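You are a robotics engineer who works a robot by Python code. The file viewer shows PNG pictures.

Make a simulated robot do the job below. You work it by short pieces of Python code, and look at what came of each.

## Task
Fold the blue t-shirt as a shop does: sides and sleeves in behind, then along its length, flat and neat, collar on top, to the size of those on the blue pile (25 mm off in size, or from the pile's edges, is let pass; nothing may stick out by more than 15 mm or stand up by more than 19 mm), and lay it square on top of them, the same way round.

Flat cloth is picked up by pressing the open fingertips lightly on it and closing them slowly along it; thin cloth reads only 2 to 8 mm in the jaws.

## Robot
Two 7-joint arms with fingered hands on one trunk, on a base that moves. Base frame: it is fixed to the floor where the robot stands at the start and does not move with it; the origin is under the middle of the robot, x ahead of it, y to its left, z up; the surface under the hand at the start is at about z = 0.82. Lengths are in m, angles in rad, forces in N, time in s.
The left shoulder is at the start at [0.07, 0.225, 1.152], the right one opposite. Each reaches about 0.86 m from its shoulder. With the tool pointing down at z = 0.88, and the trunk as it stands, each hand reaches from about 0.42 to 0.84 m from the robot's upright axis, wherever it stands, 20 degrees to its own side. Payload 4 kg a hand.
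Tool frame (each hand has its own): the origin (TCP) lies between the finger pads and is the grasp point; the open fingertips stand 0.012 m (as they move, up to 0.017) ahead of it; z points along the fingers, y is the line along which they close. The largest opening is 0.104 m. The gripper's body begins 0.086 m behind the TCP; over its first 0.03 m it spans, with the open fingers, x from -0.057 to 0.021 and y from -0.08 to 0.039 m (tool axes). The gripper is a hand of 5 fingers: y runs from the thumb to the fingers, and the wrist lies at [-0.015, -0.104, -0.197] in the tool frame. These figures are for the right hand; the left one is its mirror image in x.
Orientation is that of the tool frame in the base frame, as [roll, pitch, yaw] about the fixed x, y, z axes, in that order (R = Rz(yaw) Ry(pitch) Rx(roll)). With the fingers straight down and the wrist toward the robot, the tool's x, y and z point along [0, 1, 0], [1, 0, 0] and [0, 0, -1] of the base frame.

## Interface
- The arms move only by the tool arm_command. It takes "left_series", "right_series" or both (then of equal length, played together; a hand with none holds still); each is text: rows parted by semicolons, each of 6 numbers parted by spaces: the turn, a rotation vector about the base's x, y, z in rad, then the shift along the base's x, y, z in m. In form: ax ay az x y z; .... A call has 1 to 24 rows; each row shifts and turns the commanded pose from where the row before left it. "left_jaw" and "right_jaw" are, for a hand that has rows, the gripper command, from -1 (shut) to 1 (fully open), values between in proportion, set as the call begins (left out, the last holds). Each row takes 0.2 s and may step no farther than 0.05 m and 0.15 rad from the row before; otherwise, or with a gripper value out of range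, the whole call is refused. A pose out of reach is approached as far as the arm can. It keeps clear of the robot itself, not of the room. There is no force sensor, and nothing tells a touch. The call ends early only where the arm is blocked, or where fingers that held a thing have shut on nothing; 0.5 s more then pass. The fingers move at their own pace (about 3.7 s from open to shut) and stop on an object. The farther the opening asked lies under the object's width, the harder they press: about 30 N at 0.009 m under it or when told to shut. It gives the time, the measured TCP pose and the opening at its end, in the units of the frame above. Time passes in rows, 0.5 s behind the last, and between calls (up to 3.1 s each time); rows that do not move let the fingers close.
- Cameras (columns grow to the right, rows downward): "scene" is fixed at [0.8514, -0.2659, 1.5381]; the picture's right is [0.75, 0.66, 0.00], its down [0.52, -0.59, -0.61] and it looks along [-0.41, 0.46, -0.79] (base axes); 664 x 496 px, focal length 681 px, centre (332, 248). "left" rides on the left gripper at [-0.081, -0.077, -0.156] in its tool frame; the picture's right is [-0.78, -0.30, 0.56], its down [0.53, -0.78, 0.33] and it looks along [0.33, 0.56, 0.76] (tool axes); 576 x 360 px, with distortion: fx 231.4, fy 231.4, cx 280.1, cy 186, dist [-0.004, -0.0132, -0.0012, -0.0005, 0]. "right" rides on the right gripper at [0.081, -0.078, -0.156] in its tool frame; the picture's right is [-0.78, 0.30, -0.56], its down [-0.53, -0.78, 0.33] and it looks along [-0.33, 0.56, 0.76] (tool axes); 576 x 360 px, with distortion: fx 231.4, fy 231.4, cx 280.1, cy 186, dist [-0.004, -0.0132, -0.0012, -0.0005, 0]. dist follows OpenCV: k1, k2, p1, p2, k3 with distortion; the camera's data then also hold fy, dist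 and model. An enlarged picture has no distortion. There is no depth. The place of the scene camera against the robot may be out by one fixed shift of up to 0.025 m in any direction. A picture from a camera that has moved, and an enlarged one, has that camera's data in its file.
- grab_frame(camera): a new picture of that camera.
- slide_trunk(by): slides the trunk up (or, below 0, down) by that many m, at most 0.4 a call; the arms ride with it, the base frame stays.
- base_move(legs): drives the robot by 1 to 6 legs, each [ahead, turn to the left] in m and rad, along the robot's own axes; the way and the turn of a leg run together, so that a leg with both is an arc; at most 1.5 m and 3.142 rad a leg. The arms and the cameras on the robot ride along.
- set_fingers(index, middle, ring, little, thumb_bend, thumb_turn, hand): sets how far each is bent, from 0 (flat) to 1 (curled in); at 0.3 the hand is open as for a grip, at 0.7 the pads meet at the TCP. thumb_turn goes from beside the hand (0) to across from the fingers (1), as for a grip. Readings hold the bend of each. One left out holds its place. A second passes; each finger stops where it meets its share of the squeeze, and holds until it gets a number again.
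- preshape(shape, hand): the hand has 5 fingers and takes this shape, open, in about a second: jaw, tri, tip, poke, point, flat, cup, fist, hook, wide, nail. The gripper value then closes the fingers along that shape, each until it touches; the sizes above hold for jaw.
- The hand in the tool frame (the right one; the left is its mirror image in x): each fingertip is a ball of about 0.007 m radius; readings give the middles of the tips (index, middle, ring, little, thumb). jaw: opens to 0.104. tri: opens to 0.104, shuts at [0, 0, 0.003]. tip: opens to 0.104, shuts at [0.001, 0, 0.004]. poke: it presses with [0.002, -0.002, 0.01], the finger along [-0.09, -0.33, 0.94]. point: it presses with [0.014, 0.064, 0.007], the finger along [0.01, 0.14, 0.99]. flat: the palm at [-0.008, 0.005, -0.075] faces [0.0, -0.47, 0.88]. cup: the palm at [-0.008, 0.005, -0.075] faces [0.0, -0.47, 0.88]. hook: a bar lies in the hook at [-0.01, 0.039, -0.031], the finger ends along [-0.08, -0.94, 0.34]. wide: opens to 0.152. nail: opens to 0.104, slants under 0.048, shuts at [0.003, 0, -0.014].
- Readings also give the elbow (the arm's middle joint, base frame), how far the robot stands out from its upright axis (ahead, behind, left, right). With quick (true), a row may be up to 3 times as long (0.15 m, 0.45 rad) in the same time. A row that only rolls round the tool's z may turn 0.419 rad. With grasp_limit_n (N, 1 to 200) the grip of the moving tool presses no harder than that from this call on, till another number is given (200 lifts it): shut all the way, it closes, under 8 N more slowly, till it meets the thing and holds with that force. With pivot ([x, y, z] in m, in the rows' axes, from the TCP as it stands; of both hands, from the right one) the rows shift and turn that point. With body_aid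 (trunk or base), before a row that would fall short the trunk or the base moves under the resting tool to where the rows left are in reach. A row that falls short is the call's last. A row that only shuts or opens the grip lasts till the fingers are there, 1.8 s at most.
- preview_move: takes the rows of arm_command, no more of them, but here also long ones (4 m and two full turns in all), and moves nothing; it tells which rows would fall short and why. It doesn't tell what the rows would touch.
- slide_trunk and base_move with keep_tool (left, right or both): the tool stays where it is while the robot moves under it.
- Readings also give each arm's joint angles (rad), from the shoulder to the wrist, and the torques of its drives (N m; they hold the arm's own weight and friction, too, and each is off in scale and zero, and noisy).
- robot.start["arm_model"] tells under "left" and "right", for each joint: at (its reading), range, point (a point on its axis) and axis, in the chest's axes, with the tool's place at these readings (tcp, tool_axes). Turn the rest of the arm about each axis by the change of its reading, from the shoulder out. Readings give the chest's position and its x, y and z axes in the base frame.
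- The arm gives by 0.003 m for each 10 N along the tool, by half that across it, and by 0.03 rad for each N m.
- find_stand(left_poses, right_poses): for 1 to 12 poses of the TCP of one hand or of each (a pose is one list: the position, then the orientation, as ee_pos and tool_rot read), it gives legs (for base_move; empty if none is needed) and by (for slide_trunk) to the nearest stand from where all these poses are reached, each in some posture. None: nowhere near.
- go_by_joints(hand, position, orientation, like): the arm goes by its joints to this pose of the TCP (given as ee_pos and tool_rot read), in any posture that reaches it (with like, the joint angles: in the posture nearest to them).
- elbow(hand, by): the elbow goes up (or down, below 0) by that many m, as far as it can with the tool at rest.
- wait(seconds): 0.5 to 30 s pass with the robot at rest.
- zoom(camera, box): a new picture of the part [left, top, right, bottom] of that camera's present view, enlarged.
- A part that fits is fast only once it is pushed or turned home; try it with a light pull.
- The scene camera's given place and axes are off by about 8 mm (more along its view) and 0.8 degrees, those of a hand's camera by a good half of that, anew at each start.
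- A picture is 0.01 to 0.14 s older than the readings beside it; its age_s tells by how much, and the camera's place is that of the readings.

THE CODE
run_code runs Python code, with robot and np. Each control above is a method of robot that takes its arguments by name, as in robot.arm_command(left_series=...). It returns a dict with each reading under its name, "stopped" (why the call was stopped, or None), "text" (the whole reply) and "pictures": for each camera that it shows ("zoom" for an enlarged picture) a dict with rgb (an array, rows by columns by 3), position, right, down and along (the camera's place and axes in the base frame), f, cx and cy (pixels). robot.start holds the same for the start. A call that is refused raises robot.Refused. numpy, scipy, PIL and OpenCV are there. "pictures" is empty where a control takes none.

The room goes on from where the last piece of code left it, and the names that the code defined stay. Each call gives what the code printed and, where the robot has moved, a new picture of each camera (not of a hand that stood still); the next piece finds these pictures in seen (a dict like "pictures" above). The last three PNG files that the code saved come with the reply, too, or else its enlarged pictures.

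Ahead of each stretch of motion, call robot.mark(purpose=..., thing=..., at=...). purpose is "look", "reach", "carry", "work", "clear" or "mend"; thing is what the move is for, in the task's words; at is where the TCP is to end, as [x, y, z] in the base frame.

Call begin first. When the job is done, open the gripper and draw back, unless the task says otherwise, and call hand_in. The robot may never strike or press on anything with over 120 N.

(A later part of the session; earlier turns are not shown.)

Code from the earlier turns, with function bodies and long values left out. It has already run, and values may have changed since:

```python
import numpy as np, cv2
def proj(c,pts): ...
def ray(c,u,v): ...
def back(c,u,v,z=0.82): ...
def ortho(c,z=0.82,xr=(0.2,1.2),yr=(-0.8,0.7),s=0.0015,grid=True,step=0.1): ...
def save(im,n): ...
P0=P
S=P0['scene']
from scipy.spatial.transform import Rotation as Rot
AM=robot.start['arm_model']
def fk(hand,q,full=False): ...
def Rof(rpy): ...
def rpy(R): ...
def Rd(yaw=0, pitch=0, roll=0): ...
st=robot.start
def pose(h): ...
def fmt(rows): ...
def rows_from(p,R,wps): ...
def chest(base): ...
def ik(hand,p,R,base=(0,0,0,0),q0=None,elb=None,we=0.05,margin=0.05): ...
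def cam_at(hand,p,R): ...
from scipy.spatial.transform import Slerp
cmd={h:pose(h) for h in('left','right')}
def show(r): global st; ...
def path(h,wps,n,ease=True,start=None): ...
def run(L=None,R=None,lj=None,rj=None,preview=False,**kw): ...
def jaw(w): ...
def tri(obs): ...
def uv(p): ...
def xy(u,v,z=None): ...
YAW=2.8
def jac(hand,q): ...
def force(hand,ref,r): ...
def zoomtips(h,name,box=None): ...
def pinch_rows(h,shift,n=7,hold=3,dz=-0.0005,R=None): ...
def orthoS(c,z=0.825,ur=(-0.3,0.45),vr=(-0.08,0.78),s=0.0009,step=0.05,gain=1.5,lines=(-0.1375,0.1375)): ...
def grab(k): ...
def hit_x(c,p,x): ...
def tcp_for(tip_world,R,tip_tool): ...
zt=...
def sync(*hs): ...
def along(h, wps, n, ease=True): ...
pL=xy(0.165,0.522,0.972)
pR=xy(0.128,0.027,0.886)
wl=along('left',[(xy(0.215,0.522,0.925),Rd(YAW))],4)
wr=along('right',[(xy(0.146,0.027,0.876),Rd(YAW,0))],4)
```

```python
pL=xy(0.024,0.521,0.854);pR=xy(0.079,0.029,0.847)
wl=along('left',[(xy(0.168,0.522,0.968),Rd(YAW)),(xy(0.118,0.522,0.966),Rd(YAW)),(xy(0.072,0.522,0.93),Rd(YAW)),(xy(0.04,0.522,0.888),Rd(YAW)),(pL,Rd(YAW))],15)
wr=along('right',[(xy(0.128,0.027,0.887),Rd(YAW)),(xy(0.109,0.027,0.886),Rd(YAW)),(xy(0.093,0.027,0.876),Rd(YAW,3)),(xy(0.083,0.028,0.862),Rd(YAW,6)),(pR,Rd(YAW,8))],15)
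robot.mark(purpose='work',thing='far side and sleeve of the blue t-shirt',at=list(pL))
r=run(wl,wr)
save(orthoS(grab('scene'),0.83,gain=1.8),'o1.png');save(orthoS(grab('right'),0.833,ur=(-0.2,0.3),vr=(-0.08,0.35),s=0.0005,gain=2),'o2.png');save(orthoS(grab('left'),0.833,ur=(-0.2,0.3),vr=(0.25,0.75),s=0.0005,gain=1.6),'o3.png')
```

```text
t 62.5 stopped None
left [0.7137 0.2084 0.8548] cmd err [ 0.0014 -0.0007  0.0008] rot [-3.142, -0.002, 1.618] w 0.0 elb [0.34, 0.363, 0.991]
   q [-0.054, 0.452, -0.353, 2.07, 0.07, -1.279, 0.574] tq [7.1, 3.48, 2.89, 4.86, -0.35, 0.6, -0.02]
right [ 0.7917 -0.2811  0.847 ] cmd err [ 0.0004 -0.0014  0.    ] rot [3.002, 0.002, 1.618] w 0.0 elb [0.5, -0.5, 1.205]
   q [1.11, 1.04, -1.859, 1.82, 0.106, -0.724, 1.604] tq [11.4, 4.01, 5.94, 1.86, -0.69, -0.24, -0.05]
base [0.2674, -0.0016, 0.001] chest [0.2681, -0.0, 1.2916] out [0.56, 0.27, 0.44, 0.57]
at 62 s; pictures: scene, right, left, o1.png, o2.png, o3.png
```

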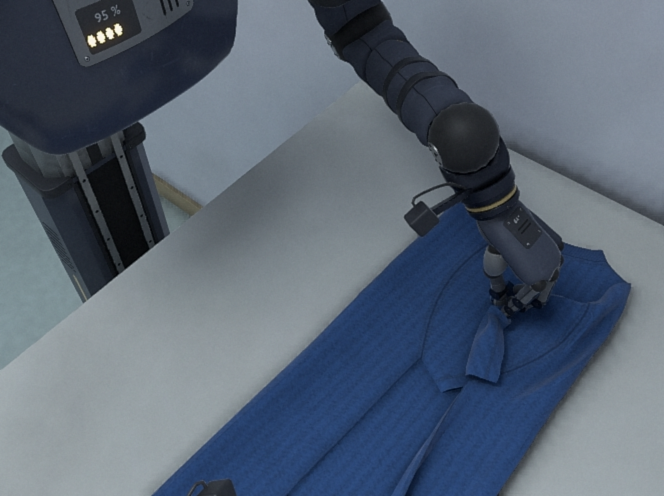

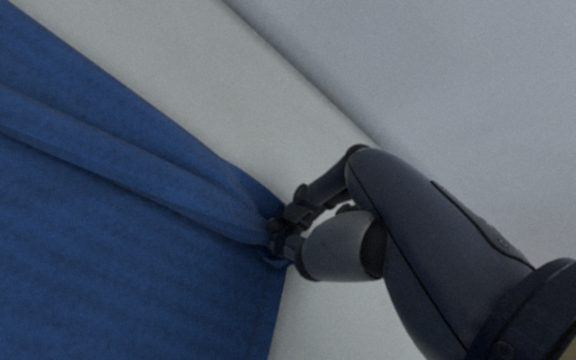

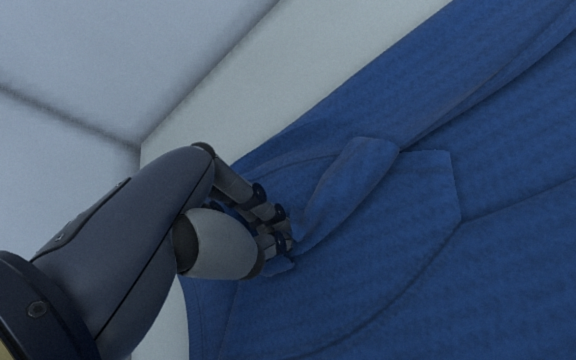

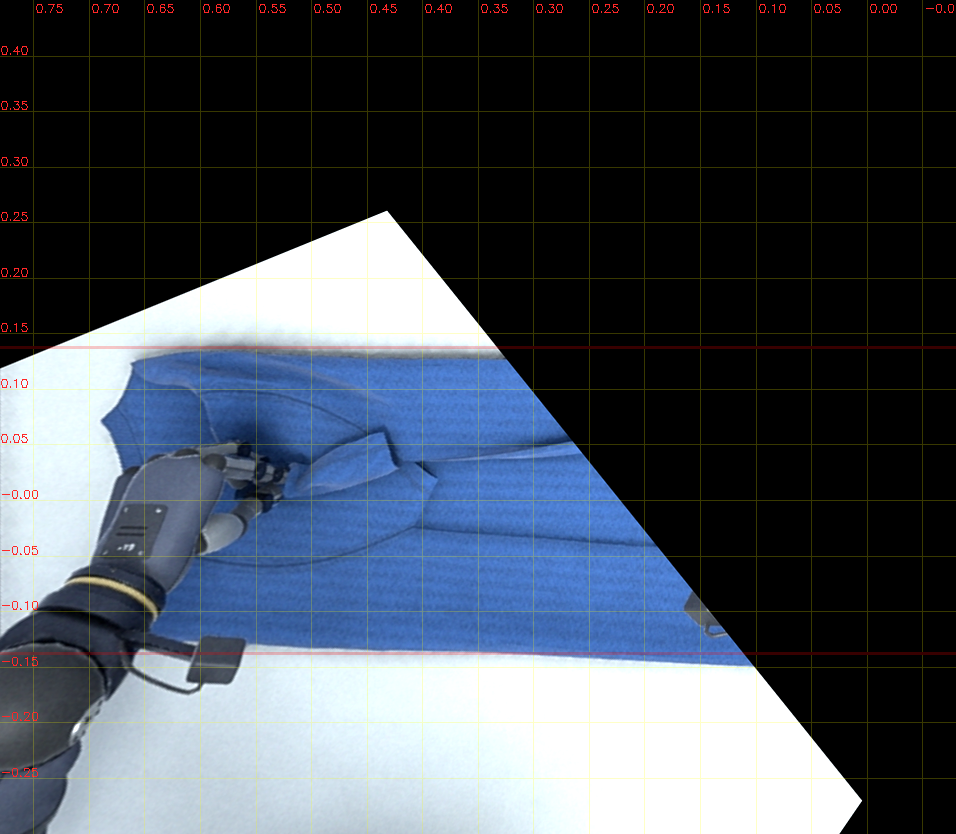

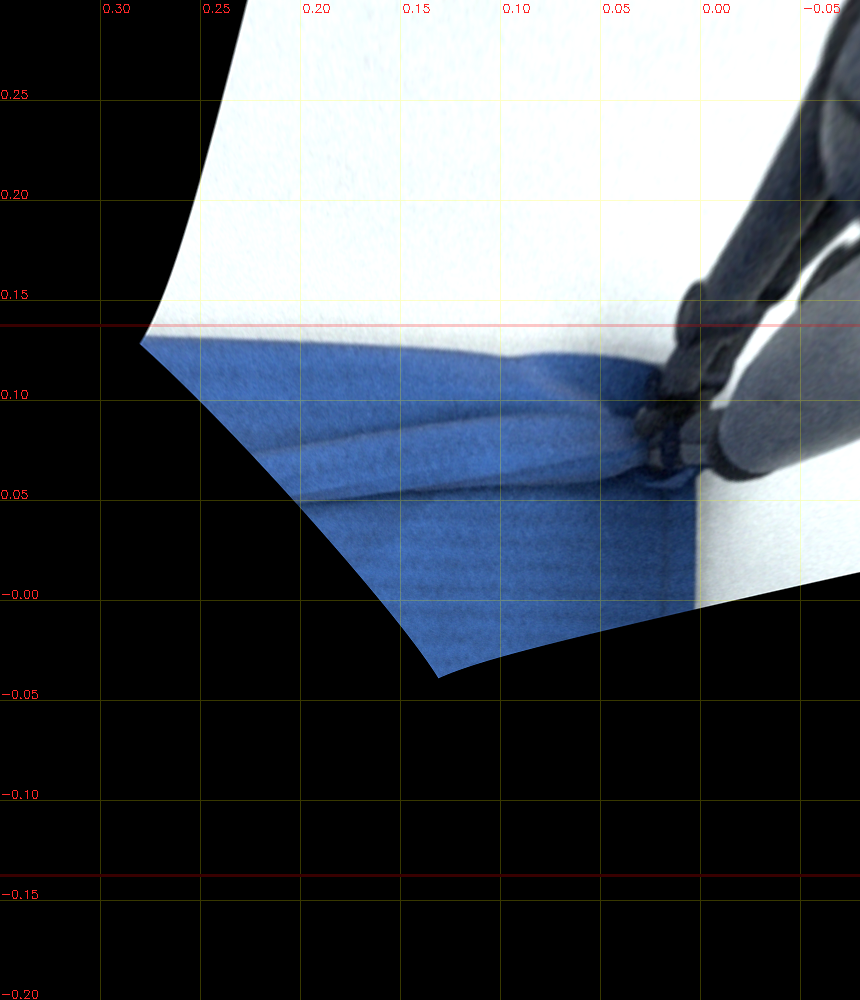

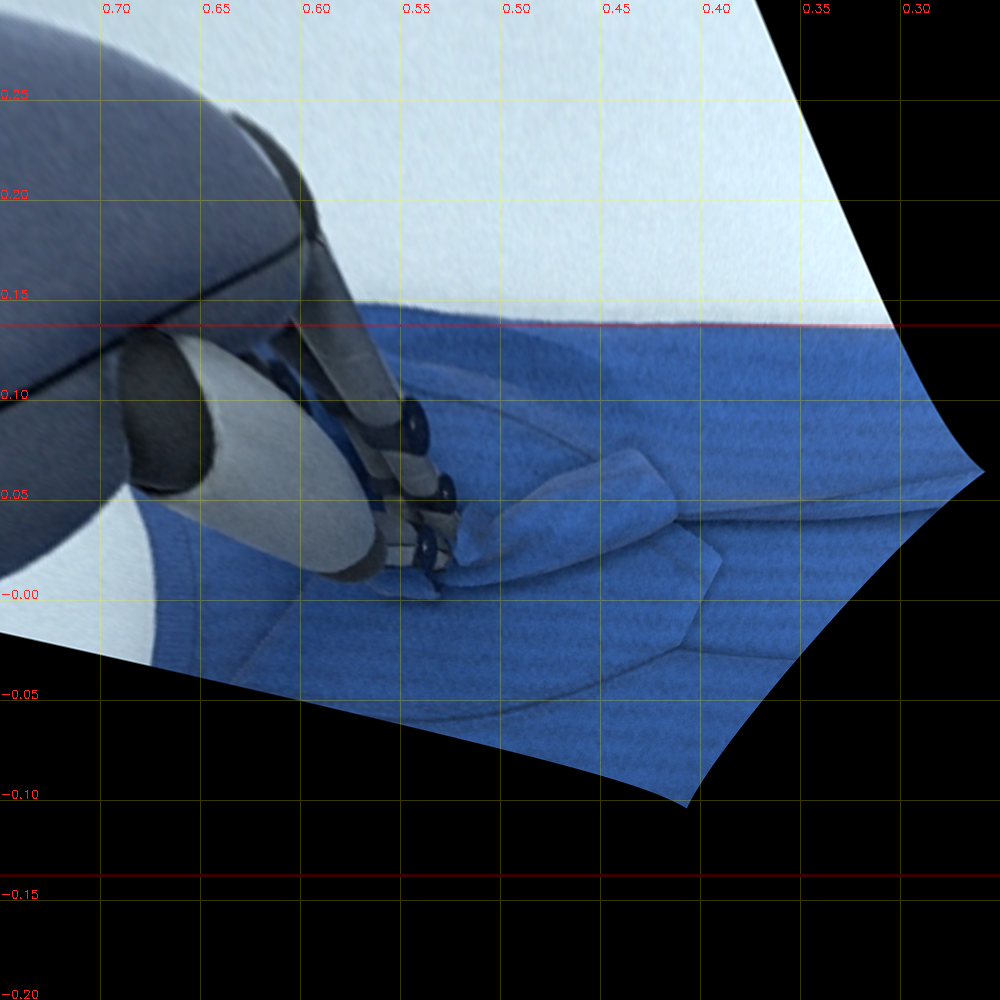

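```python
sync()
FI=[0,0.027,0.004]
Rn=Rd(YAW,-15)
pL=tcp_for(xy(-0.008,0.521,0.839+0.007),Rn,FI);pR=tcp_for(xy(0.055,0.030,0.8325+0.007),Rn,FI)
wl=path('left',[(pL,Rn)],9,ease=False);wr=path('right',[(pR,Rn)],9,ease=False)
print(uv(pL),pL[2],uv(pR),pR[2])
pv=run(wl,wr,preview=True)
robot.mark(purpose='work',thing='far side and sleeve of the blue t-shirt',at=list(pL))
r=run(wl,wr,lj=jaw(0.04),rj=jaw(0.04))
cl=zt('left','z1.png',[190,110,450,320]);cr=zt('right','z2.png',[120,110,380,320],2.2)
cs=zt('scene','z3.png',[400,230,640,420],1.7)
```

```text
[-0.033  0.521] 0.8568518175229243 [0.03 0.03] 0.8503518175229243
every row is in reach
left fingertips at the last pose, as now bent (base frame): [[0.658, 0.2, 0.85], [0.655, 0.216, 0.852], [0.653, 0.235, 0.856], [0.658, 0.25, 0.867], [0.646, 0.205, 0.855]]
right fingertips at the last pose, as now bent (base frame): [[0.745, -0.275, 0.845], [0.745, -0.291, 0.845], [0.743, -0.309, 0.851], [0.748, -0.324, 0.862], [0.736, -0.281, 0.849]]
t 64.8 stopped None
left [0.6545 0.2066 0.8567] cmd err [-0.0008  0.0003 -0.0002] rot [-2.88, 0.0, 1.618] w 0.0409 elb [0.343, 0.366, 0.992]
   q [-0.047, 0.463, -0.335, 2.138, 0.232, -1.573, 0.553] tq [6.23, 4.32, 2.89, 4.49, -0.34, 0.38, 0.08]
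right [ 0.7416 -0.281   0.8508] cmd err [-0.0007  0.0001  0.0004] rot [-2.883, -0.002, 1.621] w 0.0413 elb [0.525, -0.494, 1.243]
   q [1.367, 1.004, -2.039, 1.82, 0.838, -0.784, 1.159] tq [12.83, 1.7, 5.52, 1.34, -0.27, 0.04, -0.09]
base [0.2674, -0.0016, 0.001] chest [0.2683, 0.0001, 1.2913] out [0.54, 0.27, 0.44, 0.57]
at 65 s; pictures: scene, right, left, z1.png, z2.png, z3.png
```

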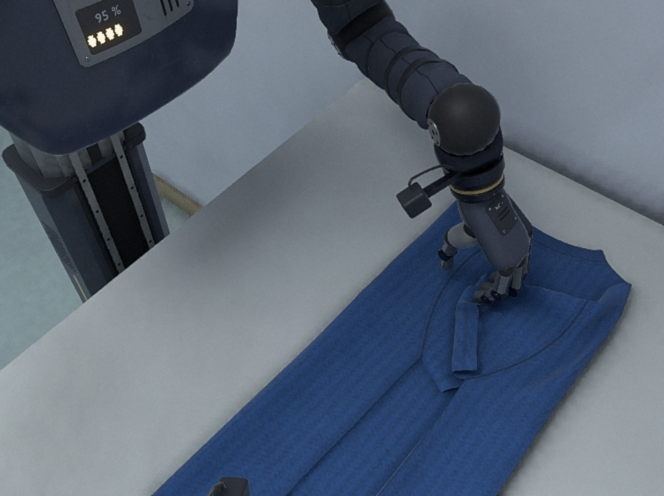

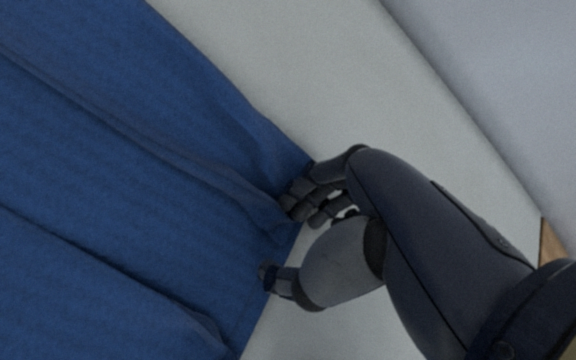

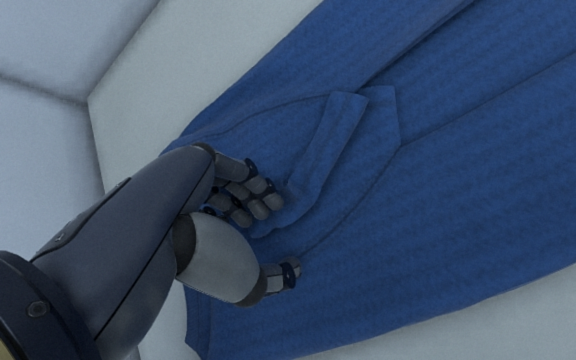

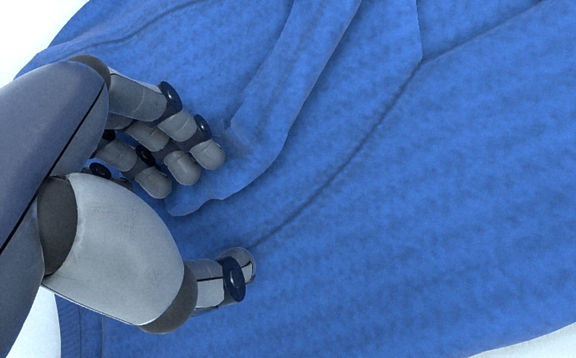

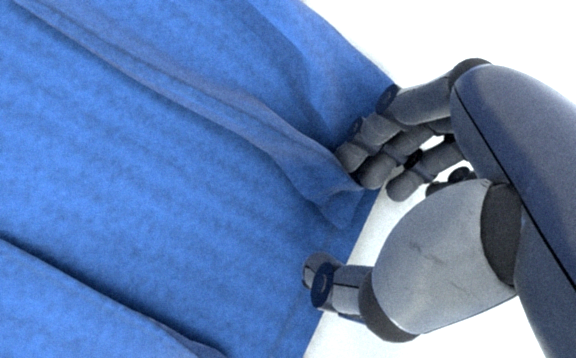

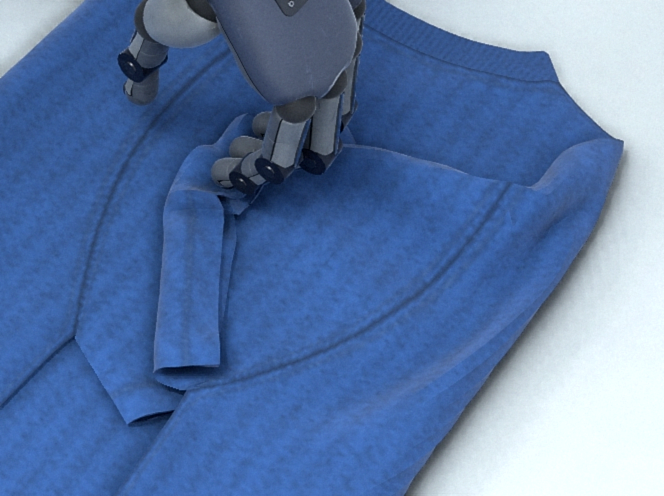

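```python
pL=tcp_for(xy(-0.066,0.521,0.8385+0.007),Rn,FI);pR=tcp_for(xy(0.018,0.030,0.8325+0.007),Rn,FI)
wl=path('left',[(pL,Rn)],7,ease=False);wr=path('right',[(pR,Rn)],7,ease=False)
pv=run(wl,wr,preview=True)
robot.mark(purpose='work',thing='far side and sleeve of the blue t-shirt',at=list(pL))
r=run(wl,wr)
cl=zt('left','z1.png',[190,90,450,300]);cr=zt('right','z2.png',[120,110,380,320],2.2)
cs=zt('scene','z3.png',[400,230,640,420],1.7)
```

```text
every row is in reach
left fingertips at the last pose, as now bent (base frame): [[0.622, 0.199, 0.845], [0.621, 0.216, 0.845], [0.621, 0.233, 0.848], [0.626, 0.248, 0.86], [0.569, 0.203, 0.86]]
right fingertips at the last pose, as now bent (base frame): [[0.73, -0.276, 0.84], [0.732, -0.293, 0.841], [0.732, -0.309, 0.844], [0.739, -0.324, 0.854], [0.677, -0.285, 0.855]]
t 66.6 stopped None
left [0.5966 0.2039 0.8557] cmd err [-0.0008  0.0005 -0.0007] rot [-2.88, 0.0, 1.618] w 0.0409 elb [0.292, 0.381, 1.004]
   q [-0.223, 0.511, -0.342, 2.288, 0.175, -1.545, 0.618] tq [3.85, 4.69, 1.84, 4.38, -0.38, 0.56, -0.04]
right [ 0.705  -0.2827  0.8505] cmd err [-0.0003  0.0002  0.0001] rot [-2.883, -0.002, 1.621] w 0.0413 elb [0.503, -0.507, 1.242]
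   q [1.33, 1.079, -2.037, 1.937, 0.731, -0.817, 1.23] tq [11.13, 2.32, 5.42, 2.17, -0.37, 0.04, -0.07]
base [0.2674, -0.0016, 0.001] chest [0.2678, 0.0001, 1.2917] out [0.51, 0.27, 0.45, 0.58]
at 67 s; pictures: scene, right, left, z1.png, z2.png, z3.png
```

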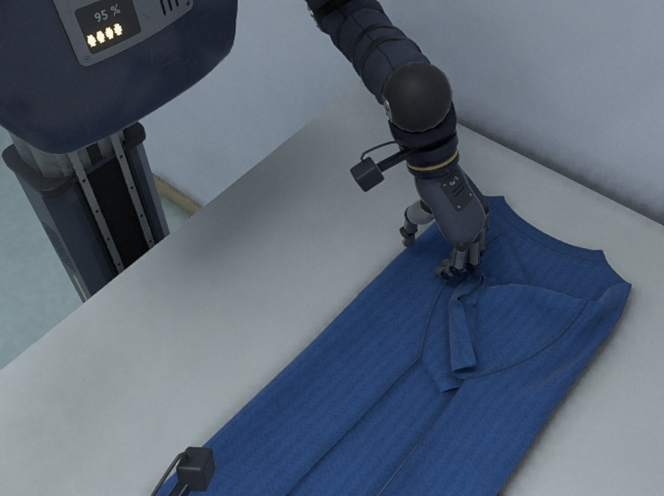

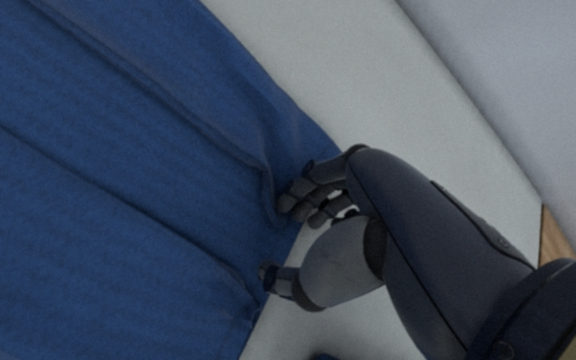

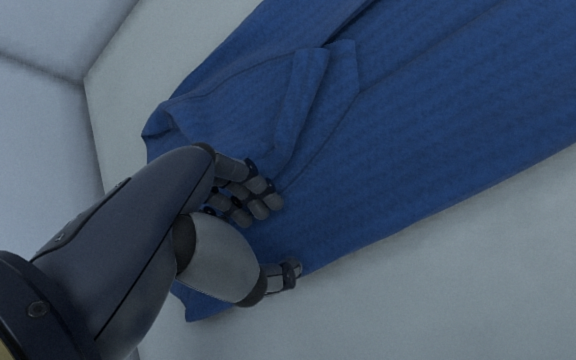

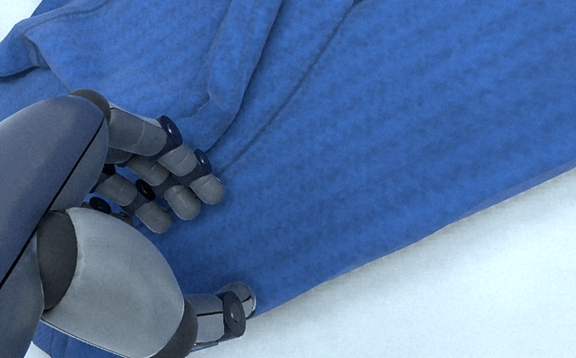

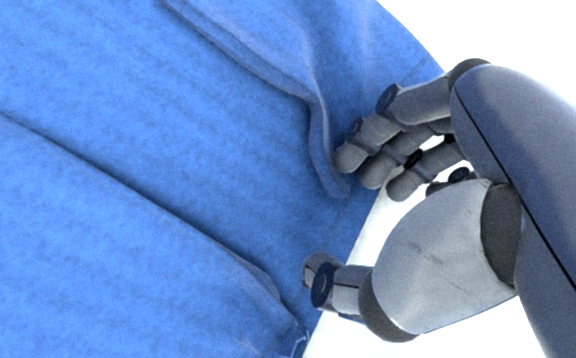

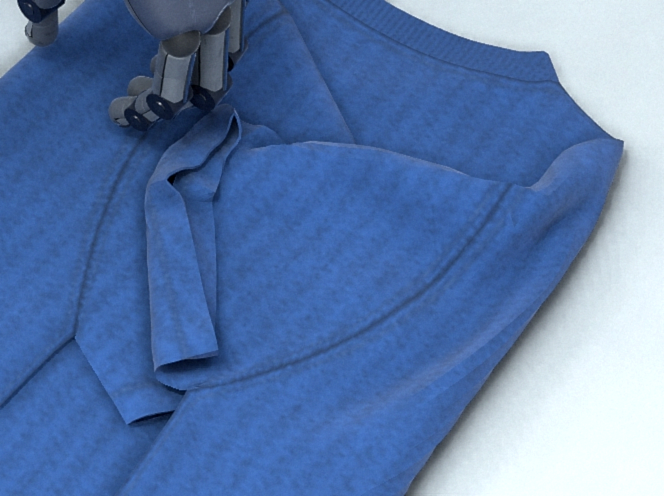

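```python
cl=zt('left','z1.png',[220,20,400,200],2.0);cs=zt('scene','z2.png',[420,260,560,400],1.8)
save(orthoS(grab('right'),0.833,ur=(-0.2,0.2),vr=(-0.05,0.35),s=0.0004,gain=2.2),'o2.png')
```

```text
at 67 s; pictures: z1.png, z2.png, o2.png
```

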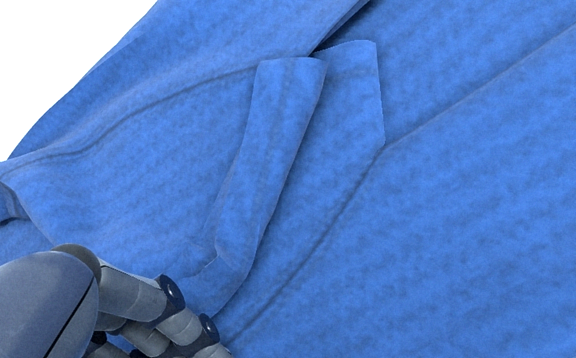

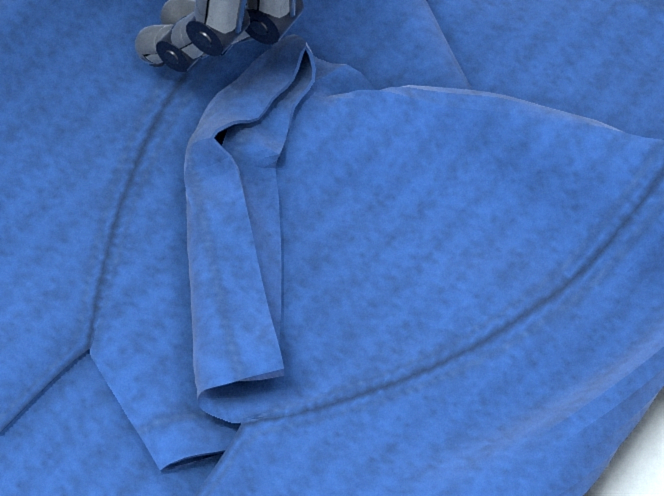

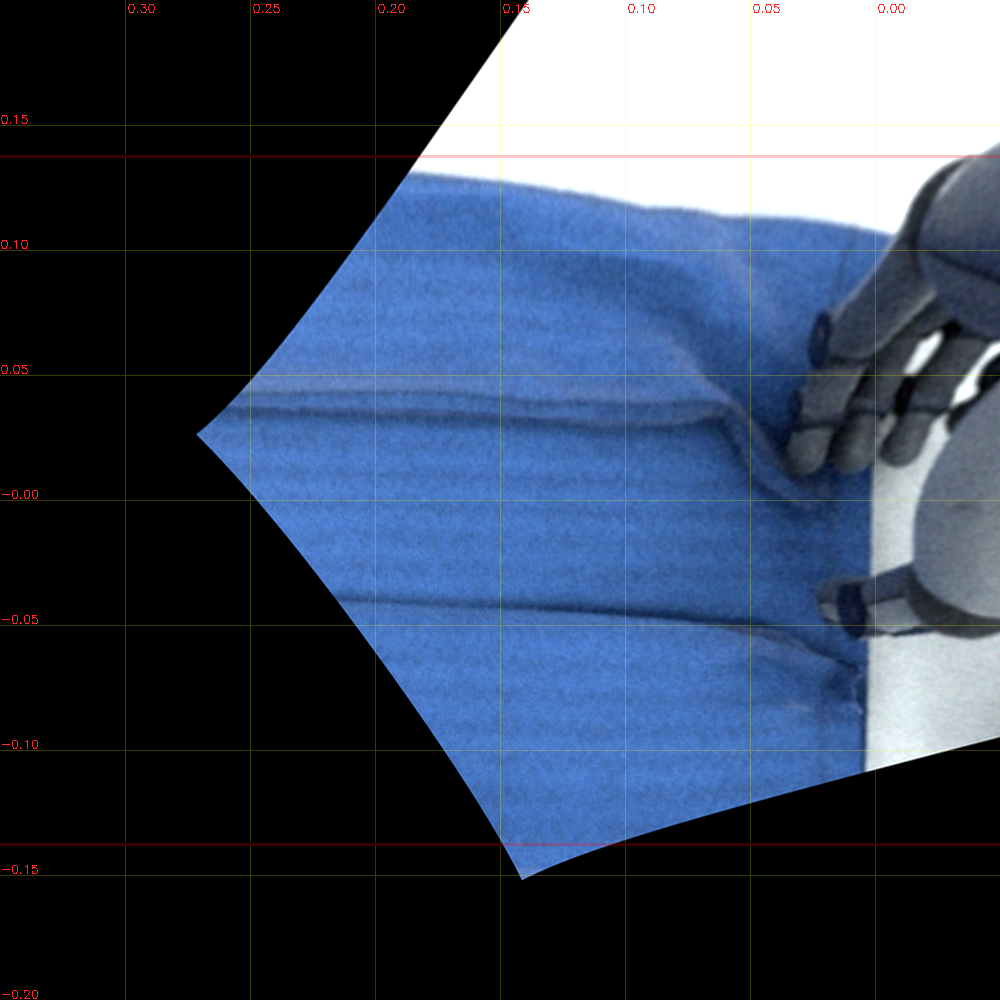

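```python
for n,a,b in [('cuff corner',(258,62),(283,371)),('near armpit',(384,147),(90,351)),('near low corner',(376,41),(161,470)),('cuff kink',(216,253),(217,138))]:
    p,e=tri([(cl,a),(cs,b)]);print(n,uv(p),round(p[2],4),e)
for n,b in dict(tip=(305,45),e1=(278,160),e2=(281,300),f1=(187,160),f2=(197,395)).items():print(n,uv(back(cs,*b,0.842)))
```

```text
cuff corner [0.0368 0.4309] 0.8531 [array([ 7.2, -0.5]), array([ 8.7, -5.1])]
near armpit [-0.0211  0.4096] 0.8275 [array([3.4, 0.2]), array([ 4. , -1.1])]
near low corner [0.0215 0.3864] 0.8317 [array([ 3.8, -0. ]), array([ 4.7, -1.5])]
cuff kink [-0.0276  0.4914] 0.8544 [array([ 5. , -0.5]), array([ 5.1, -3.9])]
tip [-0.0282  0.5503]
e1 [-0.01    0.5025]
e2 [0.0196 0.456 ]
f1 [-0.0343  0.4829]
f2 [0.017  0.4092]
at 67 s; pictures: none, as the robot has not moved
```

```python
Rc=Rd(YAW+22,-25);FM=[0.011,0.028,0.004]
a=tcp_for(xy(0.040,0.507,0.8385+0.007),Rc,FM);b=tcp_for(xy(-0.05,0.470,0.838+0.007),Rc,FM)
wl=along('left',[(cmd['left'][0]+[0.003,0,0.035],Rd(YAW+5,-18)),(a+[-0.015,-0.004,0.03],Rc),(a,Rc)],10)
wr=along('right',[(cmd['right'][0]+[0.002,0,0.03],Rn),(xy(0.04,0.06,0.93),Rd(YAW,-5))],10)
pv=run(wl,wr,preview=True)
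robot.mark(purpose='mend',thing='curled far cuff of the blue t-shirt',at=list(b))
r=run(wl,wr)
wl=path('left',[(b,Rc)],10,ease=False)
r=run(wl,None)
cs=zt('scene','z2.png',[400,230,640,420],1.7)
save(orthoS(grab('right'),0.833,ur=(-0.2,0.2),vr=(-0.05,0.35),s=0.0004,gain=2.2),'o2.png')
cr=zt('right','z3.png',[20,60,320,300],2.2)
```

```text
every row is in reach
left fingertips at the last pose, as now bent (base frame): [[0.735, 0.18, 0.845], [0.727, 0.196, 0.845], [0.721, 0.212, 0.848], [0.722, 0.229, 0.859], [0.687, 0.165, 0.869]]
right fingertips at the last pose, as now bent (base frame): [[0.777, -0.244, 0.924], [0.779, -0.26, 0.925], [0.779, -0.277, 0.928], [0.783, -0.291, 0.94], [0.722, -0.252, 0.93]]
t 69.0 stopped None
left [0.7114 0.1765 0.8597] cmd err [-0.0007  0.0006 -0.0013] rot [-2.704, -0.002, 2.006] w 0.0409 elb [0.424, 0.297, 0.981]
   q [0.209, 0.239, -0.33, 1.855, 0.154, -1.824, 0.796] tq [11.28, 2.55, 1.8, 4.84, -0.32, 0.39, -0.06]
right [ 0.7501 -0.2504  0.9308] cmd err [-0.0007  0.0002  0.0008] rot [-3.054, 0.0, 1.62] w 0.0413 elb [0.508, -0.507, 1.263]
   q [1.438, 1.079, -1.95, 2.061, 0.675, -0.939, 1.306] tq [12.09, 1.19, 6.3, 1.5, -0.56, 0.13, -0.06]
base [0.2674, -0.0016, 0.001] chest [0.2682, 0.0003, 1.2925] out [0.55, 0.27, 0.36, 0.58]
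t 71.5 stopped None
left [0.623  0.1355 0.8588] cmd err [-0.001   0.0009 -0.0017] rot [-2.705, -0.002, 2.008] w 0.0409 elb [0.355, 0.288, 0.968]
   q [-0.002, 0.216, -0.433, 2.11, 0.033, -1.885, 0.904] tq [7.08, 1.22, 0.8, 4.74, -0.28, 0.2, 0.01]
right [ 0.7503 -0.2511  0.9304] cmd err [-0.0005 -0.0005  0.0004] rot [-3.054, -0.002, 1.62] w 0.0413 elb [0.508, -0.507, 1.262]
   q [1.438, 1.079, -1.95, 2.059, 0.677, -0.937, 1.306] tq [11.74, 1.54, 6.23, 1.98, -0.64, 0.1, -0.05]
base [0.2674, -0.0016, 0.001] chest [0.2683, -0.0002, 1.2925] out [0.55, 0.27, 0.36, 0.58]
at 72 s; pictures: scene, right, left, z2.png, o2.png, z3.png
```

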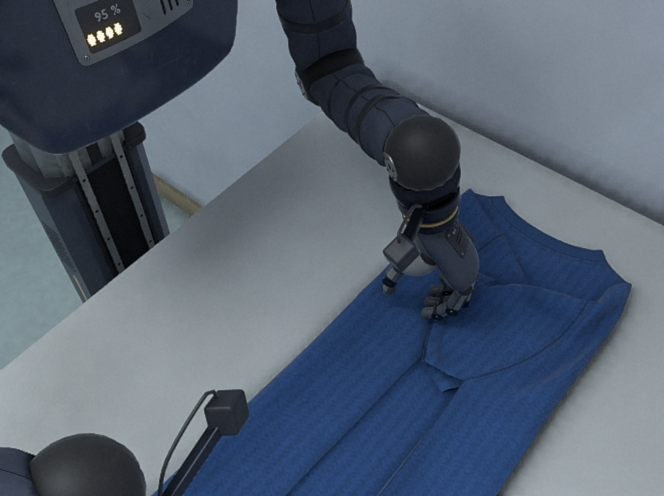

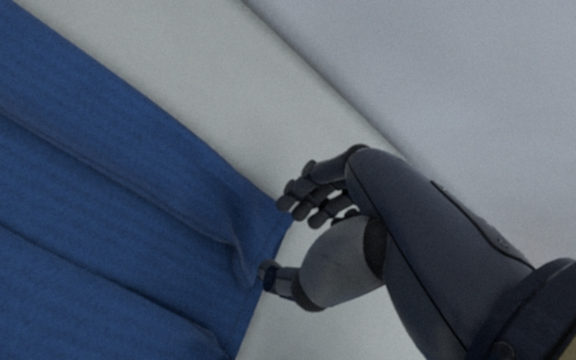

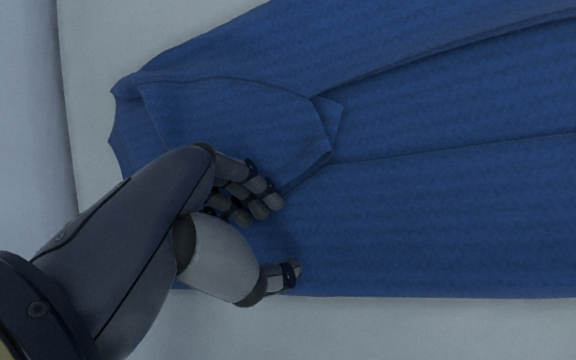

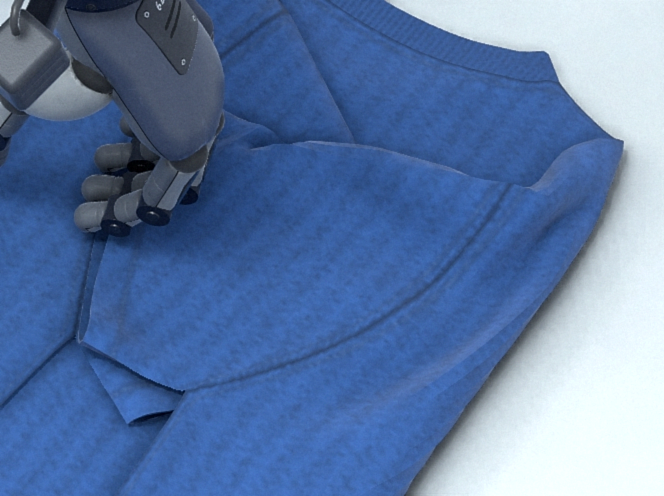

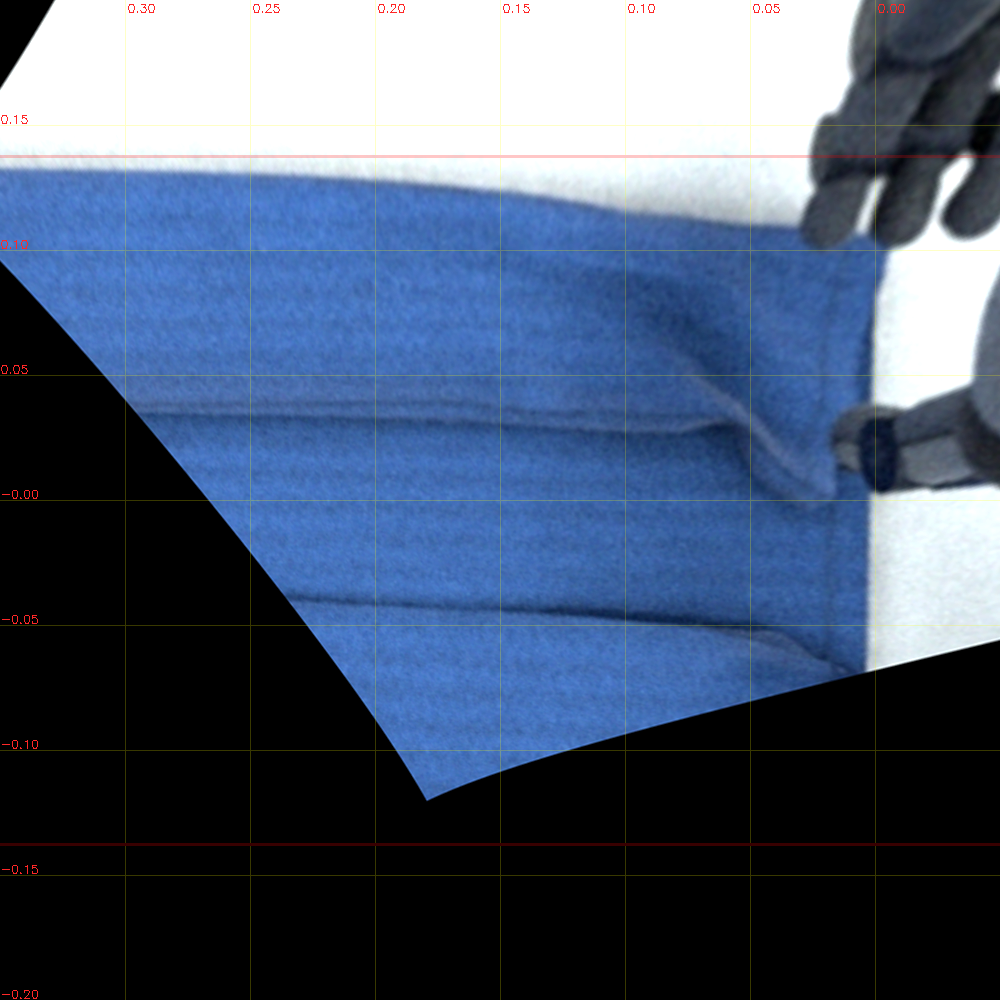

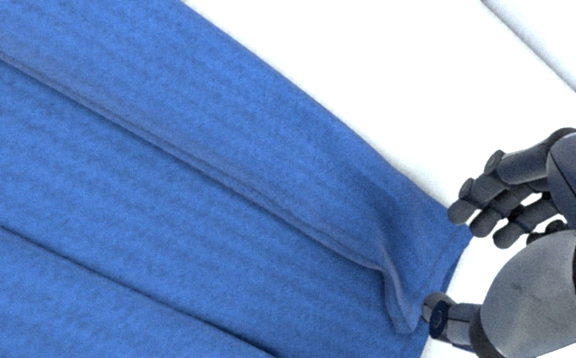

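```python
import time
def shifted(c,d): e=dict(c);e['position']=np.array(c['position'])-np.array(d);return e
Sa=P0['scene'];Sb=shifted(S,[0.268,0,0.14])
print('display corner',tri([(Sa,(22,47)),(Sb,(139,33))]))
print('chest low right',tri([(Sa,(108,62)),(Sb,(231,52))]))
def rodr(a,t):
    K=np.array([[0,-a[2],a[1]],[a[2],0,-a[0]],[-a[1],a[0],0]]);return np.eye(3)+np.sin(t)*K+(1-np.cos(t))*K@K
MD={h:dict(p=np.array(AM[h]['point']),a=np.array(AM[h]['axis'])/np.linalg.norm(AM[h]['axis'],axis=1)[:,None],at=np.array(AM[h]['at']),tcp=np.array(AM[h]['tcp']),Rt=np.array(AM[h]['tool_axes']).T,rg=np.array(AM[h]['range'])) for h in('left','right')}
def fkj(h,q):
    m=MD[h];R=np.eye(3);t=np.zeros(3);P_=np.zeros((7,3));A=np.zeros((7,3))
    for i in range(7):
        p=m['p'][i];P_[i]=R@p+t;A[i]=R@m['a'][i];Ri=rodr(m['a'][i],q[i]-m['at'][i]);t=R@(p-Ri@p)+t;R=R@Ri
    tcp=R@m['tcp']+t
    return tcp,R@m['Rt'],P_,np.vstack([np.cross(A,tcp-P_).T,A.T])
def dls(h,p,R,base,q,it=25,mg=0.06):
    c,Rc=chest(base);pl=Rc.T@(np.array(p)-c);Rl=Rc.T@R;rg=MD[h]['rg'];q=np.array(q,float);W=np.array([1,1,1,.3,.3,.3])
    lo=rg[:,0]+mg;hi=rg[:,1]-mg;lo[3]=0.3
    for k in range(it):
        t,Rt,P_,J=fkj(h,q);e=np.r_[pl-t,cv2.Rodrigues(Rl@Rt.T)[0].ravel()]*W
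        n=np.linalg.norm(e)
        if n<3e-4:break
        if n>0.08:e*=0.08/n
        Jw=J*W[:,None];free=np.ones(7,bool)
        for _ in range(3):
            Jf=Jw*free;dq=Jf.T@np.linalg.solve(Jf@Jf.T+4e-4*np.eye(6),e)
            bad=((q+dq<lo)|(q+dq>hi))&free
            if not bad.any():break
            free&=~bad
        q=np.clip(q+dq,lo,hi)
    return q,n,P_@Rc.T+c,t@Rc.T+c,Rc@Rt
def spheres(h,P_,t,R):
    sx=1 if h=='right' else -1;out=[]
    for f in np.linspace(0.25,1,4):out.append(np.r_[P_[1]+(P_[3]-P_[1])*f,0.062])
    for f in np.linspace(0.2,1,5):out.append(np.r_[P_[3]+(P_[5]-P_[3])*f,0.05])
    for l,r_ in(([-0.015,-0.104,-0.197],0.05),([-0.015,-0.06,-0.14],0.045),([-0.017,-0.01,-0.09],0.048),([-0.015,0.0,-0.04],0.04),([0.081,-0.078,-0.16],0.028)):
        l=np.array(l)*[sx,1,1];out.append(np.r_[t+R@l,r_])
    return np.array(out)
def clear(sl,sr,base):
    d=np.linalg.norm(sl[:,None,:3]-sr[None,:,:3],axis=2)-sl[:,None,3]-sr[None,:,3]
    a=np.vstack([sl,sr]);wall=(0.475+0.04*(a[:,0]-0.28)-a[:,1]-a[:,3]).min()
    c,Rc=chest(base);b=np.vstack([sl[3:],sr[3:]]);l=(b[:,:3]-c)@Rc
    lo=np.array([-0.15,-0.16,-0.22]);hi=np.array([0.15,0.16,0.35]);ch=(np.linalg.norm(np.maximum(0,np.maximum(lo-l,l-hi)),axis=1)-b[:,3]).min()
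    tb=min((s[:10,2]-s[:10,3])[s[:10,0]>0.22].min() for s in(sl,sr))-0.83
    return np.array([d.min(),wall,ch,tb])
t0=time.time();print(dls('left',xy(-0.115,0.03,0.835),Rd(70),(0.267,0,0,0.14),st['left_joint angles'],60)[:2],time.time()-t0)
```

```text
display corner (array([ 0.1269, -0.0003,  1.0515]), [array([-0.2, -0.6]), array([0.1, 0.9])])
chest low right (array([0.1123, 0.107 , 0.9649]), [array([-0.4, -1.7]), array([0.2, 2.3])])
(array([ 0.5262, -0.3032, -1.4094,  1.3034,  0.1404, -1.9277,  2.4845]), np.float64(0.1499790907889027)) 0.018299579620361328
at 72 s; pictures: none, as the robot has not moved
```

```python
rng=np.random.default_rng(0)
SEEDS={'left':[[0.3,0.25,-0.3,1.8,0.1,-1.3,0.4],[1.2,0.9,-1.6,1.8,0.6,-0.8,1.3],[0.8,0.5,-0.9,1.6,0.5,-1.2,0.8],[0.8,0.1,-0.9,1.5,-0.8,-1.2,2.0],[1.2,0.4,-1.8,1.5,0.0,-0.8,2.2],[0.6,0.3,-0.4,1.8,1.2,-1.0,-1.0],[1.3,0.8,-1.6,1.7,1.6,-1.0,-0.4]]}
SEEDS['right']=SEEDS['left']
def sols(h,p,R,base):
    out=[]
    for s in SEEDS[h]:
        q,n,P_,t,Rt=dls(h,p,R,base,s,45)
        if n<2e-3: out.append((q,spheres(h,P_,t,Rt),P_[3]))
    return out
def best(pl,Rl,pr,Rr,base):
    A=sols('left',pl,Rl,base)
    if not A:return 'L',None
    B=sols('right',pr,Rr,base)
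    if not B:return 'R',None
    k=max(((clear(a[1],b[1],base),a,b) for a in A for b in B),key=lambda x:x[0].min())
    return k[0],k
def tag(c): return '  %s   '%c if isinstance(c,str) else '%+.2f%s'%(c.min(),'awct'[int(c.argmin())])
PV=[(0.035,0.833),(0.2,1.02),(0.36,1.11),(0.5,1.0),(0.63,0.845)]
t0=time.time()
for name,fl,fr in[('A',lambda i:Rd(68),lambda i:Rd(103)),('B',lambda i:Rd(-87,-30*(i==4)),lambda i:Rd(93))]:
    print(name)
    for y0 in(0,-0.18):
        for th in(-15,10,35):
            base=(0.267,y0,np.radians(th),0.14)
            print(y0,th,[tag(best(xy(-0.118+0.03*v,v,z),fl(i),xy(0.075+0.03*v,v,z),fr(i),base)[0]) for i,(v,z) in enumerate(PV)])
print(time.time()-t0)
```

```text
A
0 -15 ['  L   ', '  L   ', '  L   ', '  L   ', '  R   ']
0 10 ['  L   ', '  L   ', '+0.03a', '  L   ', '  R   ']
0 35 ['  L   ', '  L   ', '  L   ', '+0.03a', '+0.03a']
-0.18 -15 ['  L   ', '  L   ', '  L   ', '  L   ', '  R   ']
-0.18 10 ['  L   ', '  L   ', '+0.03a', '  R   ', '  R   ']
-0.18 35 ['  L   ', '  L   ', '+0.03a', '+0.03a', '  R   ']
B
0 -15 ['+0.07a', '+0.07c', '  L   ', '  L   ', '  R   ']
0 10 ['  L   ', '+0.05c', '+0.07a', '-0.04w', '  R   ']
0 35 ['  L   ', '  L   ', '+0.07a', '+0.02w', '+0.00w']
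-0.18 -15 ['+0.07a', '  L   ', '  L   ', '  R   ', '  R   ']
-0.18 10 ['+0.07a', '+0.07a', '+0.07a', '  R   ', '  R   ']
-0.18 35 ['+0.06c', '+0.07a', '+0.07a', '+0.07a', '  R   ']
3.2286345958709717
at 72 s; pictures: none, as the robot has not moved
```

```python
S2=[(xy(0.085,0.42,0.838),xy(-0.105,0.42,0.838)),(xy(0.07,0.25,1.02),xy(-0.12,0.25,1.02)),(np.array([0.70,-0.25,1.2]),np.array([0.51,-0.26,1.2])),(np.array([0.60,-0.40,1.18]),np.array([0.41,-0.415,1.18])),(np.array([0.61,-0.53,1.05]),np.array([0.42,-0.545,1.05])),(np.array([0.62,-0.66,0.89]),np.array([0.43,-0.675,0.89]))]
t0=time.time()
for name,fl,fr in[('E far=left -87, near=right +93',Rd(-87),Rd(93)),('D far=left -100, near=right -65',Rd(-100),Rd(-65))]:
    print(name)
    for x0,y0 in((0.22,0),(0.12,-0.1),(0.15,-0.25)):
        for th in(10,-15,-40,-65):
            base=(x0,y0,np.radians(th),0.17)
            print(x0,y0,th,[tag(best(a,fl,b,fr,base)[0]) for a,b in S2])
print('B far=right')
for x0,y0 in((0.22,0),(0.15,-0.25),(0.05,-0.4),(0.05,-0.55)):
    for th in(20,0,-20):
        base=(x0,y0,np.radians(th),0.17)
        print(x0,y0,th,[tag(best(b,Rd(-87),a,Rd(93),base)[0]) for a,b in S2])
print(time.time()-t0)
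```

```text
E far=left -87, near=right +93
0.22 0 10 ['+0.07a', '+0.07a', '  L   ', '  L   ', '  L   ', '  L   ']
0.22 0 -15 ['+0.07a', '+0.07a', '+0.07a', '+0.07a', '  L   ', '  L   ']
0.22 0 -40 ['  R   ', '+0.07a', '+0.07a', '+0.07a', '+0.07a', '  L   ']
0.22 0 -65 ['  R   ', '  R   ', '+0.07a', '+0.07a', '+0.07a', '  L   ']
0.12 -0.1 10 ['  L   ', '  L   ', '  L   ', '  L   ', '  L   ', '  L   ']
0.12 -0.1 -15 ['  R   ', '+0.07a', '+0.07a', '+0.07a', '  L   ', '  L   ']
0.12 -0.1 -40 ['  R   ', '  R   ', '+0.07a', '+0.07a', '+0.07a', '  L   ']
0.12 -0.1 -65 ['  R   ', '  R   ', '  R   ', '+0.07a', '+0.07a', '  R   ']
0.15 -0.25 10 ['  L   ', '+0.07a', '+0.07a', '  R   ', '  L   ', '  L   ']
0.15 -0.25 -15 ['  L   ', '+0.07a', '+0.07a', '+0.07c', '+0.07a', '  L   ']
0.15 -0.25 -40 ['  R   ', '  R   ', '+0.07a', '+0.07a', '+0.07a', '+0.07a']
0.15 -0.25 -65 ['  L   ', '  R   ', '  R   ', '  L   ', '+0.07a', '  R   ']
D far=left -100, near=right -65
0.22 0 10 ['+0.03a', '  R   ', '  L   ', '  L   ', '  L   ', '  L   ']
0.22 0 -15 ['  R   ', '+0.03a', '  R   ', '  R   ', '  L   ', '  L   ']
0.22 0 -40 ['  R   ', '  R   ', '+0.03a', '+0.03a', '+0.03a', '  L   ']
0.22 0 -65 ['  R   ', '  R   ', '+0.03a', '+0.03a', '+0.03a', '  L   ']
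0.12 -0.1 10 ['  L   ', '  L   ', '  L   ', '  L   ', '  L   ', '  L   ']
0.12 -0.1 -15 ['  L   ', '  R   ', '+0.03a', '  R   ', '  L   ', '  L   ']
0.12 -0.1 -40 ['  R   ', '  R   ', '+0.03a', '+0.03a', '+0.03a', '  L   ']
0.12 -0.1 -65 ['  R   ', '  R   ', '  R   ', '+0.03a', '+0.03a', '+0.03a']
0.15 -0.25 10 ['  L   ', '-0.03a', '+0.03a', '  R   ', '  L   ', '  L   ']
0.15 -0.25 -15 ['  L   ', '  R   ', '+0.03a', '+0.02c', '  R   ', '  L   ']
0.15 -0.25 -40 ['  R   ', '  R   ', '  R   ', '+0.00c', '+0.03a', '+0.03a']
0.15 -0.25 -65 ['  L   ', '  R   ', '  R   ', '  R   ', '+0.03a', '+0.03a']
B far=right
0.22 0 20 ['+0.07w', '+0.07a', '  L   ', '  L   ', '  L   ', '  L   ']
0.22 0 0 ['+0.03w', '+0.07a', '+0.03c', '  L   ', '  L   ', '  L   ']
0.22 0 -20 ['  R   ', '+0.07a', '+0.07a', '  L   ', '  L   ', '  L   ']
0.15 -0.25 20 ['  R   ', '+0.07a', '+0.07a', '-0.03c', '  L   ', '  L   ']
0.15 -0.25 0 ['  R   ', '  R   ', '+0.07a', '-0.00c', '+0.04c', '  L   ']
0.15 -0.25 -20 ['  R   ', '  R   ', '+0.06c', '+0.02c', '+0.07a', '+0.07a']
0.05 -0.4 20 ['  L   ', '  R   ', '+0.07a', '+0.07a', '+0.07c', '  L   ']
0.05 -0.4 0 ['  L   ', '  R   ', '  R   ', '+0.07a', '+0.07a', '+0.07a']
0.05 -0.4 -20 ['  L   ', '  R   ', '  R   ', '  L   ', '+0.07a', '  R   ']
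0.05 -0.55 20 ['  L   ', '  L   ', '  R   ', '+0.07a', '+0.07a', '+0.07a']
0.05 -0.55 0 ['  L   ', '  R   ', '  R   ', '+0.07a', '+0.07a', '+0.07a']
0.05 -0.55 -20 ['  L   ', '  R   ', '  R   ', '  L   ', '+0.06c', '  R   ']
10.818716526031494
at 72 s; pictures: none, as the robot has not moved
```

```python
RL=Rd(YAW-90);RR=Rd(YAW+90)
def dense(wps,step=0.04):
    out=[wps[0]]
    for (a,Ra),(b,Rb) in zip(wps[:-1],wps[1:]):
        n=int(max(np.linalg.norm(np.array(b)-a)/step,Rot.from_matrix(Rb@Ra.T).magnitude()/0.12))+1;sl=Slerp([0,1],Rot.from_matrix([Ra,Rb]))
        out+=[(np.array(a)+(np.array(b)-a)*(i+1)/n,sl((i+1)/n).as_matrix()) for i in range(n)]
    return out
def track(h,q,wps,base,verbose=False):
    res=[];worst=0
    for (a,b) in zip(wps[:-1],wps[1:]):
        for p,R in dense([a,b])[1:]:
            q,n,P_,t,Rt=dls(h,p,R,base,q,12,0.03);worst=max(worst,n)
        res.append((q,n,P_,t,Rt))
        if verbose:print('  ',h,np.round(b[0],3),q.round(2),'err %.3f'%n,'elb',P_[3].round(2))
    return res,worst
s1=[(0.038,0.833),(0.03,0.95),(0.06,1.09),(0.18,1.09),(0.32,0.98),(0.42,0.86),(0.50,0.855)]
for th in(0,-10,-20):
  for dz in(0.08,0.14,0.2):
    base=(0.267,0,np.radians(th),dz)
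    L=[(cmd['left'][0]+[0,0,0.06],cmd['left'][1])]+[(xy(0.066+0.035*v,v,z),RL) for v,z in s1]
    R_=[cmd['right']]+[(xy(-0.112+0.035*v,v,z),RR) for v,z in s1]
    a,wa=track('left',st['left_joint angles'],L,base);b,wb=track('right',st['right_joint angles'],R_,base)
    print(th,dz,'L',[round(x[1],3) for x in a],'R',[round(x[1],3) for x in b],np.min([clear(spheres('left',*x[2:]),spheres('right',*y[2:]),base) for x,y in zip(a,b)],0))
```

```text
0 0.08 L [np.float64(0.022), np.float64(0.0), np.float64(0.0), np.float64(0.0), np.float64(0.0), np.float64(0.0), np.float64(0.0)] R [np.float64(0.0), np.float64(0.0), np.float64(0.0), np.float64(0.0), np.float64(0.0), np.float64(0.0), np.float64(0.0)] [ 0.062  -0.0451  0.0728  0.15  ]
0 0.14 L [np.float64(0.023), np.float64(0.003), np.float64(0.0), np.float64(0.0), np.float64(0.0), np.float64(0.0), np.float64(0.0)] R [np.float64(0.0), np.float64(0.0), np.float64(0.0), np.float64(0.0), np.float64(0.0), np.float64(0.0), np.float64(0.0)] [ 0.062  -0.0301  0.0754  0.15  ]
0 0.2 L [np.float64(0.045), np.float64(0.014), np.float64(0.0), np.float64(0.0), np.float64(0.0), np.float64(0.0), np.float64(0.0)] R [np.float64(0.0), np.float64(0.0), np.float64(0.0), np.float64(0.0), np.float64(0.0), np.float64(0.0), np.float64(0.0)] [ 0.0602 -0.0079  0.0754  0.15  ]
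-10 0.08 L [np.float64(0.0), np.float64(0.0), np.float64(0.0), np.float64(0.0), np.float64(0.0), np.float64(0.0), np.float64(0.0)] R [np.float64(0.0), np.float64(0.0), np.float64(0.0), np.float64(0.0), np.float64(0.0), np.float64(0.0), np.float64(0.0)] [ 0.062  -0.0501  0.0515  0.15  ]
-10 0.14 L [np.float64(0.0), np.float64(0.0), np.float64(0.0), np.float64(0.0), np.float64(0.0), np.float64(0.0), np.float64(0.0)] R [np.float64(0.0), np.float64(0.0), np.float64(0.0), np.float64(0.0), np.float64(0.0), np.float64(0.0), np.float64(0.0)] [ 0.0619 -0.0274  0.0695  0.15  ]
-10 0.2 L [np.float64(0.008), np.float64(0.0), np.float64(0.0), np.float64(0.0), np.float64(0.0), np.float64(0.0), np.float64(0.0)] R [np.float64(0.0), np.float64(0.0), np.float64(0.0), np.float64(0.0), np.float64(0.0), np.float64(0.0), np.float64(0.0)] [0.062  0.0209 0.0854 0.15  ]
-20 0.08 L [np.float64(0.0), np.float64(0.0), np.float64(0.0), np.float64(0.0), np.float64(0.0), np.float64(0.0), np.float64(0.0)] R [np.float64(0.0), np.float64(0.0), np.float64(0.0), np.float64(0.0), np.float64(0.0), np.float64(0.0), np.float64(0.0)] [ 0.062  -0.0521  0.0271  0.1442]
-20 0.14 L [np.float64(0.0), np.float64(0.0), np.float64(0.0), np.float64(0.0), np.float64(0.0), np.float64(0.0), np.float64(0.0)] R [np.float64(0.0), np.float64(0.0), np.float64(0.0), np.float64(0.0), np.float64(0.0), np.float64(0.0), np.float64(0.0)] [ 0.062  -0.0217  0.051   0.15  ]
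-20 0.2 L [np.float64(0.0), np.float64(0.0), np.float64(0.0), np.float64(0.0), np.float64(0.0), np.float64(0.0), np.float64(0.0)] R [np.float64(0.0), np.float64(0.0), np.float64(0.0), np.float64(0.0), np.float64(0.0), np.float64(0.0), np.float64(0.0)] [ 0.062  -0.0004  0.0873  0.15  ]
at 72 s; pictures: none, as the robot has not moved
```

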